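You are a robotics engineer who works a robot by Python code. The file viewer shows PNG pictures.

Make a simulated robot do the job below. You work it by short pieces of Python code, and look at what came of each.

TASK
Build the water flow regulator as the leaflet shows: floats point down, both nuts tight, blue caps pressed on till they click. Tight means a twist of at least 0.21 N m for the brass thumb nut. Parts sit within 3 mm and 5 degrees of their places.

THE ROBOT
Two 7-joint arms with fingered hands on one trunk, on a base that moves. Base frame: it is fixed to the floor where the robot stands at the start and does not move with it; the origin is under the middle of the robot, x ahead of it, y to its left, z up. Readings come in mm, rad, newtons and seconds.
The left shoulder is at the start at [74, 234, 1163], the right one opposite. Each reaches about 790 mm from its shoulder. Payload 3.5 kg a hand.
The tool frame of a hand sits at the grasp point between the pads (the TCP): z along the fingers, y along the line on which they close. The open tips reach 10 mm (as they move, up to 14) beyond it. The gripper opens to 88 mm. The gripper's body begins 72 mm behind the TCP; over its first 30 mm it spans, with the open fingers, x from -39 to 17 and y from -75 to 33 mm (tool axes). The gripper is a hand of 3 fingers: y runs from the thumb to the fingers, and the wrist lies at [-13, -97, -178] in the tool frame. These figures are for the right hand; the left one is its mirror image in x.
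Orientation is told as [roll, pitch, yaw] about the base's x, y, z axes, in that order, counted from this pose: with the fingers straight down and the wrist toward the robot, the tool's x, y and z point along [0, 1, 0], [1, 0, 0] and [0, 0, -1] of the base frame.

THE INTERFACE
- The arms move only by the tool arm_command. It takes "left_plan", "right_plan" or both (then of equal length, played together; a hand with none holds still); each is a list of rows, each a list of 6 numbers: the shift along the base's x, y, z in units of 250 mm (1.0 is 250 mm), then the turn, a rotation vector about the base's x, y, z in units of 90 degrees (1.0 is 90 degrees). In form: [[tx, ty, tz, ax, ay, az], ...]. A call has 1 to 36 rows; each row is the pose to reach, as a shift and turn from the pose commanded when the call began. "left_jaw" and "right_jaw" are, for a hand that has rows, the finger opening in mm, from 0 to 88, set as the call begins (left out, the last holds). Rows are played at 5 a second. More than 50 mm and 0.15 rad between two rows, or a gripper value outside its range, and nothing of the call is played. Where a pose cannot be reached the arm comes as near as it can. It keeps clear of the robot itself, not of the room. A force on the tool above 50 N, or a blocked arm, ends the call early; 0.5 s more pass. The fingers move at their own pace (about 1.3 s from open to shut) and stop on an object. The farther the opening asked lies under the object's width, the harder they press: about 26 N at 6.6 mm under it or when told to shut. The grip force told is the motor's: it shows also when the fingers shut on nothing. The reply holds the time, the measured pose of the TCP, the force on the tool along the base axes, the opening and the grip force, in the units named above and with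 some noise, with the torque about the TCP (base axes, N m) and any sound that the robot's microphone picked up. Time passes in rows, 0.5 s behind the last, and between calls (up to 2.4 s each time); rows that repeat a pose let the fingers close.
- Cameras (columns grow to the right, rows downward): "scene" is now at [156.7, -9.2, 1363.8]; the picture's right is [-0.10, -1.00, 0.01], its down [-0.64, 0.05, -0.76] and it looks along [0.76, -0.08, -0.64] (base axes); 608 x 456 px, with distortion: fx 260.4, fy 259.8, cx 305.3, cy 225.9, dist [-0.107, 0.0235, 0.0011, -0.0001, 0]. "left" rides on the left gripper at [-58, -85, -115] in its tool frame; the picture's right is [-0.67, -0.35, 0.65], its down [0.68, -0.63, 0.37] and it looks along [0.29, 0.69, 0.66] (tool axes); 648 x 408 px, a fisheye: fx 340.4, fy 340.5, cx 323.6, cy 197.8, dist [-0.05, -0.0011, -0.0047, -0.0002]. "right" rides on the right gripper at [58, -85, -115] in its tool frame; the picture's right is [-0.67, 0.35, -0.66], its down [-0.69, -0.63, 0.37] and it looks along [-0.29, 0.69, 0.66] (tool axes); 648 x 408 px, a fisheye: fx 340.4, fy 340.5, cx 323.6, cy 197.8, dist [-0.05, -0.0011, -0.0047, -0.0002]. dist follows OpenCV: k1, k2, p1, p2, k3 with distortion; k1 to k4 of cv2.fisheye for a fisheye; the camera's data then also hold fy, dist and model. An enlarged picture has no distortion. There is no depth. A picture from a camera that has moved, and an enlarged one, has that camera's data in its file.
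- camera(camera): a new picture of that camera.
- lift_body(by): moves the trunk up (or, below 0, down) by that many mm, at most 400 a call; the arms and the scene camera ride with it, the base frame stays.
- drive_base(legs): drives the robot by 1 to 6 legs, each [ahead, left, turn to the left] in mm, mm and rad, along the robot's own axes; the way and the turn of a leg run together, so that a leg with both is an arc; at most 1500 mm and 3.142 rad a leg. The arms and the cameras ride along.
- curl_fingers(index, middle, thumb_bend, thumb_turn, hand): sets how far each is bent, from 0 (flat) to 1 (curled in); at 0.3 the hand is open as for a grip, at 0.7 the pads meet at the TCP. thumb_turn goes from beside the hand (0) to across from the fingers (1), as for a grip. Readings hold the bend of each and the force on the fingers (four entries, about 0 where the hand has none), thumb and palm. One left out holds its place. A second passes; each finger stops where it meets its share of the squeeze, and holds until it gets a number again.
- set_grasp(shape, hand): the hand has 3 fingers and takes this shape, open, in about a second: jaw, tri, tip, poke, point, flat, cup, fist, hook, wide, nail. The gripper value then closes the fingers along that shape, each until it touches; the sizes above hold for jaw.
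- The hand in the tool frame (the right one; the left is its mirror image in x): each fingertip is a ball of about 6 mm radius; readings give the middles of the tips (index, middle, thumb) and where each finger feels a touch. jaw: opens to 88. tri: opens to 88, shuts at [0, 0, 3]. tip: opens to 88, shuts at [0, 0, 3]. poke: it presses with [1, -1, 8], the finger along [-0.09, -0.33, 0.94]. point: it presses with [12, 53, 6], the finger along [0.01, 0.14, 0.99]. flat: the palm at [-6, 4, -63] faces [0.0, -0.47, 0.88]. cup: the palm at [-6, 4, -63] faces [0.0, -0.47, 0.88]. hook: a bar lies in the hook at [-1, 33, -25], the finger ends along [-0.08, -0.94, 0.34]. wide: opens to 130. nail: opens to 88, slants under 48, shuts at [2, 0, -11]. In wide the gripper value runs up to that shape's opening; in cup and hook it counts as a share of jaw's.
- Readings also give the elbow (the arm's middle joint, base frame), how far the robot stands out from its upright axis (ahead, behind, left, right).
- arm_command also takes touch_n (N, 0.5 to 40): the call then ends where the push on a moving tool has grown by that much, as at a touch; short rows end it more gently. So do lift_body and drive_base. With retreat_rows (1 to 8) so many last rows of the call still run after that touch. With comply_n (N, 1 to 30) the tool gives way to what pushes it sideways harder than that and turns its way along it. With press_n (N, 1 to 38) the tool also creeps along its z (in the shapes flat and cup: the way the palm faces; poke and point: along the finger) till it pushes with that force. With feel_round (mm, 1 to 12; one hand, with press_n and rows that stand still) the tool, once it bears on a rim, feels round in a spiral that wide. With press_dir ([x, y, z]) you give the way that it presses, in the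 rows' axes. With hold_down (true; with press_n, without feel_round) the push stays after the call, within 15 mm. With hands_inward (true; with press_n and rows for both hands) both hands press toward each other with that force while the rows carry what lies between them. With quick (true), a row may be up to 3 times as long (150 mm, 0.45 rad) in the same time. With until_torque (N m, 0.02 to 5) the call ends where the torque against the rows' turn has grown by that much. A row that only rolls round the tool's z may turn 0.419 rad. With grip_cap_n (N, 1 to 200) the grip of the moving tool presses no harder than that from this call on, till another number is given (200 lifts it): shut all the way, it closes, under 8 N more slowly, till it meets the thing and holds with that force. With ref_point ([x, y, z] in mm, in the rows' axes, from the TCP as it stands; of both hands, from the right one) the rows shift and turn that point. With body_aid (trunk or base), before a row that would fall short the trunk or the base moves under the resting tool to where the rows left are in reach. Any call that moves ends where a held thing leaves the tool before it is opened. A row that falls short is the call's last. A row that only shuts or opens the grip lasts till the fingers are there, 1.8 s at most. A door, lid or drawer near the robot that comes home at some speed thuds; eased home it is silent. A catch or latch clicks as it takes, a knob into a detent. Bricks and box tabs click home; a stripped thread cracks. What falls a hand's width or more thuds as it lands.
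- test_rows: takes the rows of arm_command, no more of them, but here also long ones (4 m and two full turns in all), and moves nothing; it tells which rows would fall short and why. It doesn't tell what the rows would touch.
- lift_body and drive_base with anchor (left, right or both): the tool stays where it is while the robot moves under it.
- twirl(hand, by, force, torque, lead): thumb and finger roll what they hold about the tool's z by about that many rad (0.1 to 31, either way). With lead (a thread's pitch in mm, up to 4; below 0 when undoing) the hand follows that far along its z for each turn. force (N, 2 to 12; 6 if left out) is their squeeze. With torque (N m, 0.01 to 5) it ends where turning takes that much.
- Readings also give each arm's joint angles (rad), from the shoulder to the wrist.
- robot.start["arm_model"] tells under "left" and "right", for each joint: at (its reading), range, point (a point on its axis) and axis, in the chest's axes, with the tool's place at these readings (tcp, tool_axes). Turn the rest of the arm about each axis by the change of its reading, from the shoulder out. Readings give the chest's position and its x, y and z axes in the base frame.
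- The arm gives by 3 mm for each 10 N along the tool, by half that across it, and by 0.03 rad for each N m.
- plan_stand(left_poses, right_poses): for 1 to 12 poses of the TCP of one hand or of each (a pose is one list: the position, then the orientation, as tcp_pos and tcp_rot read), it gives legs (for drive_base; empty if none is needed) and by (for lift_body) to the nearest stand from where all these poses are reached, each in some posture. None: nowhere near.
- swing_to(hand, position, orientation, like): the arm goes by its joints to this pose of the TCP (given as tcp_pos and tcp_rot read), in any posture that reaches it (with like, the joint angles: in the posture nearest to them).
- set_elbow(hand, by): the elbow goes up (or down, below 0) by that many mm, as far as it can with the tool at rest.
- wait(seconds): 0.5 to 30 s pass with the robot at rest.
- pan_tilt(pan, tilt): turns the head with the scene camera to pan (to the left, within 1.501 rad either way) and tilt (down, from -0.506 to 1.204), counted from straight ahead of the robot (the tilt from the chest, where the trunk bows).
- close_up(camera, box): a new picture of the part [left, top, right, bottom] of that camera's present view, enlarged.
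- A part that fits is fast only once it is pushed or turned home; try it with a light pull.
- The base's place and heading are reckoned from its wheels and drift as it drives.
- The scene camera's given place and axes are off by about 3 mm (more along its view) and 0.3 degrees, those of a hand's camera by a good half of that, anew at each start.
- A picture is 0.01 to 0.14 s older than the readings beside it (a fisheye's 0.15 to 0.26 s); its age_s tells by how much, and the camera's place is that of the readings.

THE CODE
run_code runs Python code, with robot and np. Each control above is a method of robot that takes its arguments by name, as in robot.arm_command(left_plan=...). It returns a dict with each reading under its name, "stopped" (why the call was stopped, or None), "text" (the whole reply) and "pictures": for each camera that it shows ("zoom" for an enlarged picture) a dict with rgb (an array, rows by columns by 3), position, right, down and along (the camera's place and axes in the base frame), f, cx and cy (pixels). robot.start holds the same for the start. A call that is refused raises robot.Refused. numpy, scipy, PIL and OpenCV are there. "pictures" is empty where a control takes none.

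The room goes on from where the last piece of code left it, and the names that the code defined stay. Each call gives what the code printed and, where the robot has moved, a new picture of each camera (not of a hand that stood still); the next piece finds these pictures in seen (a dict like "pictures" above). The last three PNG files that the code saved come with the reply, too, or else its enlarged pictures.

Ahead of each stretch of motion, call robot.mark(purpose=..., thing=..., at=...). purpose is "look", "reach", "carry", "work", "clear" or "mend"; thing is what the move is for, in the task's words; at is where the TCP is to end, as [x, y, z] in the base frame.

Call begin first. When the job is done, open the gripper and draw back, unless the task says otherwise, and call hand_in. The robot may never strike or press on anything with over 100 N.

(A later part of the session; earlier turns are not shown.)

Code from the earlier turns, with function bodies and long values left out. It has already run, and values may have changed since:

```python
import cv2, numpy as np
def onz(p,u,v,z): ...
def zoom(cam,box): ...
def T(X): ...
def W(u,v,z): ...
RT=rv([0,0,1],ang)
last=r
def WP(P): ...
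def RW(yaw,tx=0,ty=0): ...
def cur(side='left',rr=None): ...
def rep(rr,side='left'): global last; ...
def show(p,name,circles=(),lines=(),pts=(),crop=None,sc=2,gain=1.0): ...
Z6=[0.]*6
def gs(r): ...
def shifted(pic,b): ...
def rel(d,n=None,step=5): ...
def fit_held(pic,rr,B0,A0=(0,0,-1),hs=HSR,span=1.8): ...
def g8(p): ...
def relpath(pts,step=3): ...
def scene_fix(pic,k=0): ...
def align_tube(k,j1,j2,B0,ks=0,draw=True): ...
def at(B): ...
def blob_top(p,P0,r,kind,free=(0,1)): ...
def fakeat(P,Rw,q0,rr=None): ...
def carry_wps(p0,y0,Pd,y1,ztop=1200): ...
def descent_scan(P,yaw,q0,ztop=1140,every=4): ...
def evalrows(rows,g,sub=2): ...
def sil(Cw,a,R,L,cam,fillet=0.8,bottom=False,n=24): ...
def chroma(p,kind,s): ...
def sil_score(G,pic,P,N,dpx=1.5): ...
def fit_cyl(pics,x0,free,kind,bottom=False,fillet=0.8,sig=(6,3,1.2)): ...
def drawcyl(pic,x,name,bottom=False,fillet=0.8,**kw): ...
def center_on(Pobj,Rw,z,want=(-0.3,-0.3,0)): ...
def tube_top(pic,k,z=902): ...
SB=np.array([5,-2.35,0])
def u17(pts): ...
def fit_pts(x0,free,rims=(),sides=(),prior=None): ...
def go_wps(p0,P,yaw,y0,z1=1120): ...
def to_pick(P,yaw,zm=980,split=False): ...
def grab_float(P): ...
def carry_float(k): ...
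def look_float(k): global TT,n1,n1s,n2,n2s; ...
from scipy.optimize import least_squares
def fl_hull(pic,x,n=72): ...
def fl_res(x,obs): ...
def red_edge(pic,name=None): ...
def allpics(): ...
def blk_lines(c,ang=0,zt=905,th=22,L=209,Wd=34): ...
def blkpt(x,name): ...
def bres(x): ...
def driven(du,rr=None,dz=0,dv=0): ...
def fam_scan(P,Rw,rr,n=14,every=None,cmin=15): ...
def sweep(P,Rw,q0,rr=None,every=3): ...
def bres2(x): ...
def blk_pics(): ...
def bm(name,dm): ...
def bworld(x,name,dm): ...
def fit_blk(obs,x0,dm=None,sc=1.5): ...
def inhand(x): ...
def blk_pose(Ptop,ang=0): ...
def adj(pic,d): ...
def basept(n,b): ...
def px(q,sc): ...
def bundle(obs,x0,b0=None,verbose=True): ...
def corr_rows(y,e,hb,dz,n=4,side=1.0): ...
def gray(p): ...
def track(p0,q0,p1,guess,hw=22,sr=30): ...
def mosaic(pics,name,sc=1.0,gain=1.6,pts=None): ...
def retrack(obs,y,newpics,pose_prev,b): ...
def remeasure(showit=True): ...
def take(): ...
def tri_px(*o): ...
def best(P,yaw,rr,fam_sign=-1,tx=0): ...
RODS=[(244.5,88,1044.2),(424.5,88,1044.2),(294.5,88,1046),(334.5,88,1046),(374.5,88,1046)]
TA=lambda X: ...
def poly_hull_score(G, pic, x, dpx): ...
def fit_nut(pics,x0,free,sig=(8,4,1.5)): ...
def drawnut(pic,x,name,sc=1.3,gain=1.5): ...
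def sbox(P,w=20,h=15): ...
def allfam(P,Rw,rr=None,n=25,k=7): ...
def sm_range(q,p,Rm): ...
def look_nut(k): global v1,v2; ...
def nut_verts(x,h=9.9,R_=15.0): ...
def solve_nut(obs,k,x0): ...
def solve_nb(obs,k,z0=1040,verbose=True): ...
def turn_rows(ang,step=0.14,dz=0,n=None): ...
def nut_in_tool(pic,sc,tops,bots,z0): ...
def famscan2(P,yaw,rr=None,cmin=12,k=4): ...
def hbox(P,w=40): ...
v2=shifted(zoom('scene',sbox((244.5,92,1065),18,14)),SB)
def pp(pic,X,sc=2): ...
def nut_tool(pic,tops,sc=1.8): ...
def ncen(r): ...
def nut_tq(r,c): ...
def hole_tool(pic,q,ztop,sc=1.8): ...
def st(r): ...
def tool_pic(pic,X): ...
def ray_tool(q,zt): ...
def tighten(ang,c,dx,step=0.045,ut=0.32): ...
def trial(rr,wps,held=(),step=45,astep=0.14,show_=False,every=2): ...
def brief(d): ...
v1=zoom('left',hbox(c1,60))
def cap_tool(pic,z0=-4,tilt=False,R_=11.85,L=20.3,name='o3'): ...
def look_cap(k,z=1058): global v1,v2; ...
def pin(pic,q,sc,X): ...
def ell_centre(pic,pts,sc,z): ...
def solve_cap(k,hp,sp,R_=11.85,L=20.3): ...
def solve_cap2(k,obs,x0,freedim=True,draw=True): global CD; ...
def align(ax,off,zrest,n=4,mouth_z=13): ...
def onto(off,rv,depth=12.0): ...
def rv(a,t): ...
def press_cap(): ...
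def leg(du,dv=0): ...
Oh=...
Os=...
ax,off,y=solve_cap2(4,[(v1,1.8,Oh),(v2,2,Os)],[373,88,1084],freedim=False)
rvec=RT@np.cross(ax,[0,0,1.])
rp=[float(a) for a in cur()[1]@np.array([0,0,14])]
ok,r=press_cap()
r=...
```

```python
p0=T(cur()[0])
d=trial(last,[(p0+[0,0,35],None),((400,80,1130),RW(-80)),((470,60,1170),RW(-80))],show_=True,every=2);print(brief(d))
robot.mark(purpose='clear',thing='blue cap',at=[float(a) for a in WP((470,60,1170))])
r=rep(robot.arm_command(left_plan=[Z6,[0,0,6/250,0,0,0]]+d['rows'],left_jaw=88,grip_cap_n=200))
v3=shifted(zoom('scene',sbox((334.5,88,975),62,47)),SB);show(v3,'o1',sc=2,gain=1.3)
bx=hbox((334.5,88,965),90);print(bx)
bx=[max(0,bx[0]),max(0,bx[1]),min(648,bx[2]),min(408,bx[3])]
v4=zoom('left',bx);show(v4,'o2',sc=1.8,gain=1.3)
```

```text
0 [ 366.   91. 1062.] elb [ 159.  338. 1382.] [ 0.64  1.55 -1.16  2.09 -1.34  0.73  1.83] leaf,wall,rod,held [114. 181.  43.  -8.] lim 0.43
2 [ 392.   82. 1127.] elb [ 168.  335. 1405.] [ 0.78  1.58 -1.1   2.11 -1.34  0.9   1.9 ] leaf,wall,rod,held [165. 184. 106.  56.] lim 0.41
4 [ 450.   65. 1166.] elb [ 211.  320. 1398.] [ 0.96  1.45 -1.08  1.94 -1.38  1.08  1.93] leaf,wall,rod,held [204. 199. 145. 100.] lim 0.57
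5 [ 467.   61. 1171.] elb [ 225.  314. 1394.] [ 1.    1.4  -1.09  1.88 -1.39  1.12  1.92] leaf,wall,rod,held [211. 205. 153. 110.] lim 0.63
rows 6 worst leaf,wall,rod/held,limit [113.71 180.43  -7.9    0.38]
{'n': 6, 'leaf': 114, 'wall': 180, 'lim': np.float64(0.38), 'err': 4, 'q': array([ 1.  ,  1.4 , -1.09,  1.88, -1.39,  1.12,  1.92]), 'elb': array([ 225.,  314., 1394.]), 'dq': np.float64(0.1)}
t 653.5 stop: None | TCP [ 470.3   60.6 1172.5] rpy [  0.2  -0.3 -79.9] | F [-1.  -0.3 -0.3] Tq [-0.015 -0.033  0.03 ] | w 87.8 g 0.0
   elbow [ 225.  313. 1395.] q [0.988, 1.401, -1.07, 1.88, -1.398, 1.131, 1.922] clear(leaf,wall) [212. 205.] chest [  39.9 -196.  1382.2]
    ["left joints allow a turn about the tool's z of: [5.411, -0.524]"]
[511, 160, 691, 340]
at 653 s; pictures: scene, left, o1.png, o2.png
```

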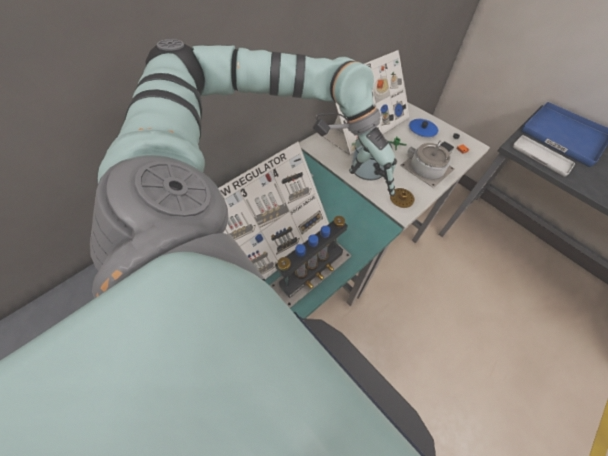

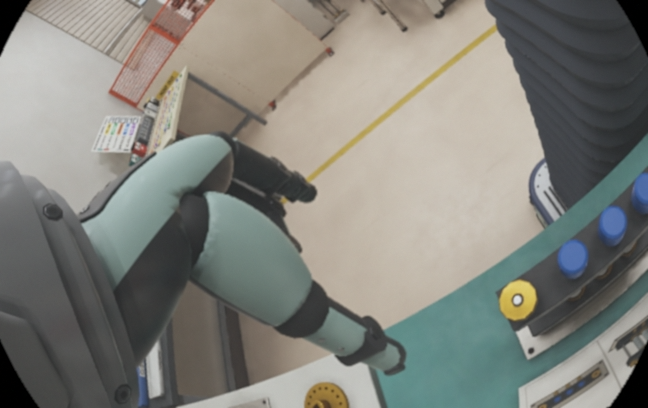

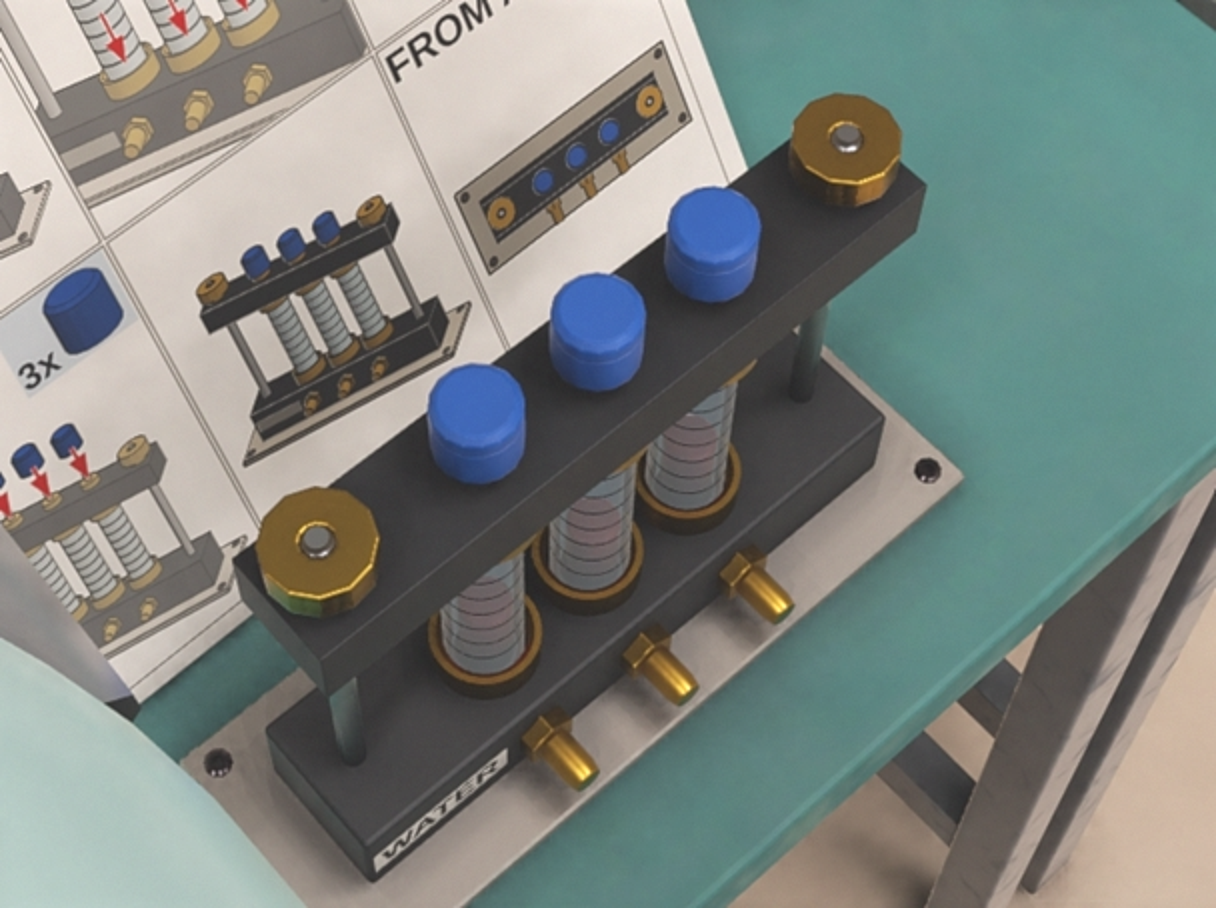

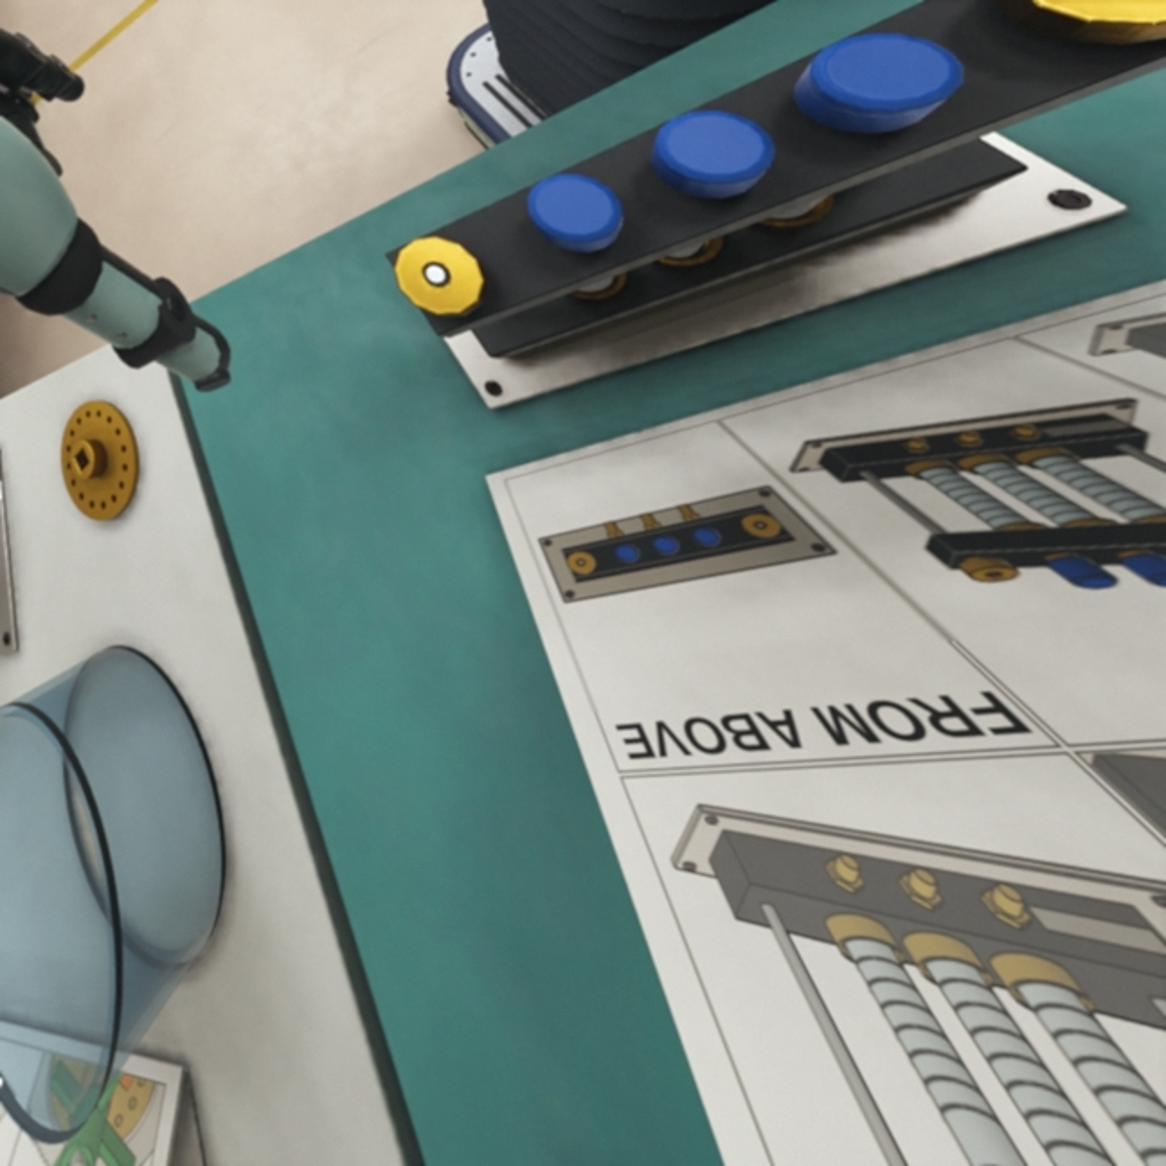

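```python
z1=shifted(zoom('scene',sbox((424.5,88,1040),18,14)),SB);show(z1,'o1',sc=1.6,gain=1.4)
z2=shifted(zoom('scene',sbox((244.5,88,1040),18,14)),SB);show(z2,'o2',sc=1.6,gain=1.4)
z3=shifted(zoom('scene',sbox((334.5,80,945),30,23)),SB);show(z3,'o3',sc=2,gain=1.8)
# block and caps against the base, in the overview picture
obs={'blk':[((324,661),(-1,-1,1026.9)),((234,562),(-1,1,1026.9)),((927,185),(1,-1,1026.9)),((327,695),(-1,-1,1003.2)),((917,232),(1,-1,1003.2))],
     'base':[((368,846),(-1,-1,903.3)),((266,732),(-1,1,903.3)),((884,419),(1,-1,903.3))]}
for k,L_ in obs.items():
    for q,(sx,sy,z) in L_:
        X=W(334.5+sx*(104.6 if k=='blk' else 103.7),88+sy*(17.74 if k=='blk' else 23.1),z);s=np.linalg.norm(X-v3['position'])/v3['f']/2
        print(k,sx,sy,z,((np.array(q)-pp(v3,X))*s).round(1))
for i,q in enumerate([(477,404),(598,312),(714,224)]):
    X=W(294.5+40*i,88,1053.3);s=np.linalg.norm(X-v3['position'])/v3['f']/2;print('cap',i,((np.array(q)-pp(v3,X))*s).round(1))
for i,q in enumerate([(317,539),(847,135)]):
    X=WP(RODS[i]);s=np.linalg.norm(X-v3['position'])/v3['f']/2;print('rod',i,((np.array(q)-pp(v3,X))*s).round(1))
```

```text
blk -1 -1 1026.9 [-1.5  3.7]
blk -1 1 1026.9 [-2.   4.8]
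blk 1 -1 1026.9 [-4.7  1.4]
blk -1 -1 1003.2 [-2.3  2.5]
blk 1 -1 1003.2 [-4.2  1.1]
base -1 -1 903.3 [-1.5  3.2]
base -1 1 903.3 [-2.4  4.7]
base 1 -1 903.3 [-4.4  0.9]
cap 0 [-2.7  3.2]
cap 1 [-3.5  3. ]
cap 2 [-4.1  2.6]
rod 0 [-2.7  2.9]
rod 1 [-5.1  1.1]
at 653 s; pictures: o1.png, o2.png, o3.png
```

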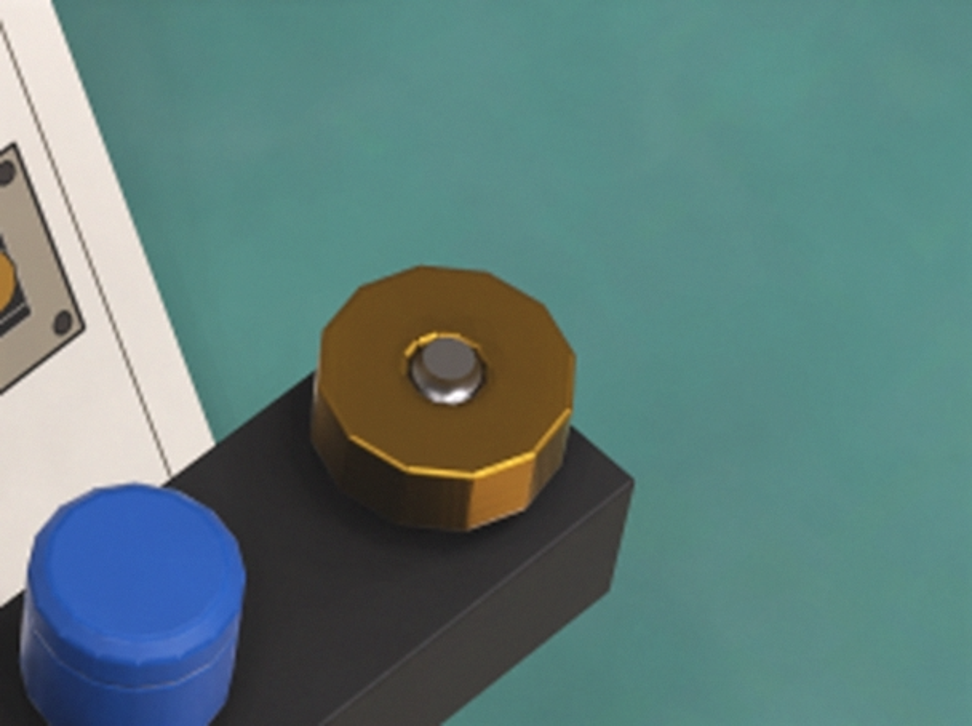

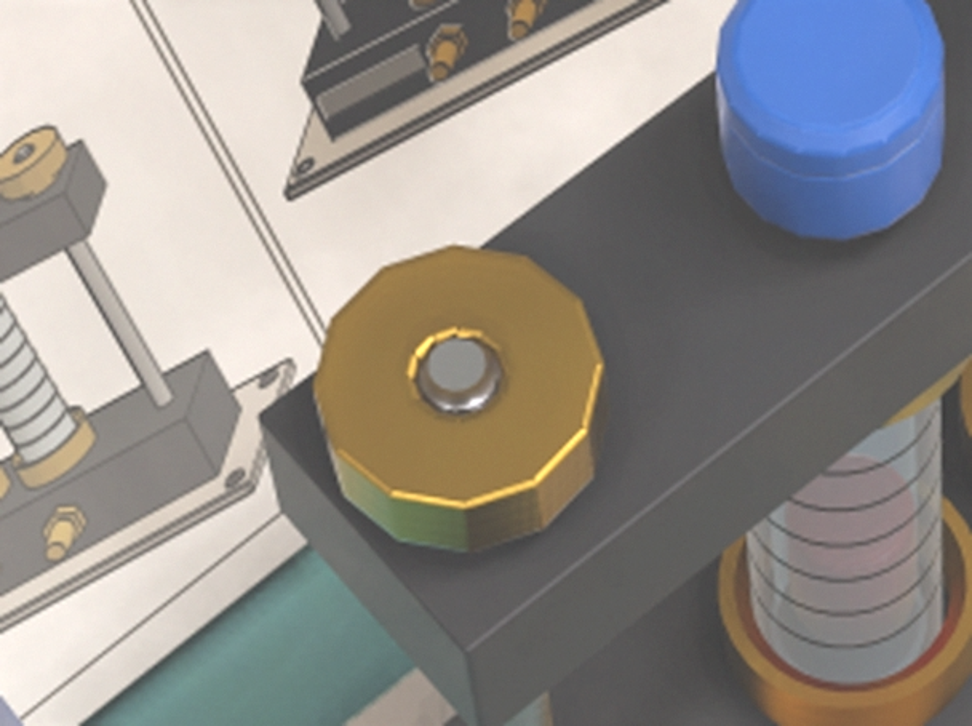

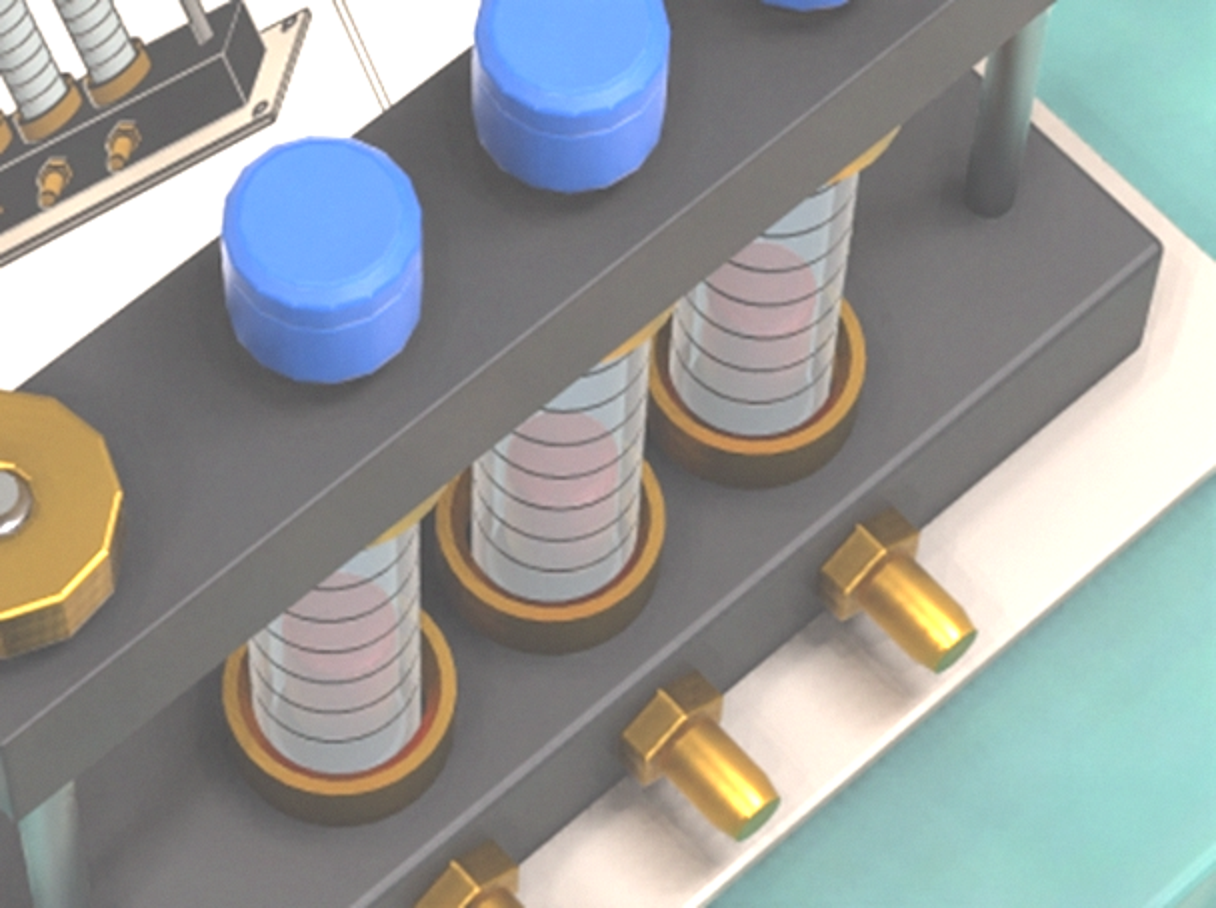

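```python
for nm,pic,pts in (('right (about 26.5 after tightening)',z1,[(349,436),(405,468),(473,475),(534,455),(571,410),(577,355),(549,303),(491,271),(421,265),(359,287),(321,331)]),('left (23.7 when tested)',z2,[(335,450),(391,494),(466,505),(537,482),(586,430),(603,364),(582,299),(528,255),(455,244),(383,267),(332,319),(314,386)])):
    P=np.array([T(onz(pic,*px(q,1.6),1041.6))[:2] for q in pts])
    c=least_squares(lambda y:np.linalg.norm(P-y[:2],axis=1)-y[2],np.r_[P.mean(0),15]).x
    a=np.arctan2(P[:,1]-c[1],P[:,0]-c[0]);print(nm,c.round(1),(np.degrees(np.angle(np.exp(12j*a).mean()))/12%30).round(1))
```

```text
right (about 26.5 after tightening) [420.9  91.   14.9] 27.4
left (23.7 when tested) [241.   87.9  14.8] 24.7
at 653 s; pictures: none, as the robot has not moved
```

Request:
hand_in()

```text
Handed in.
```

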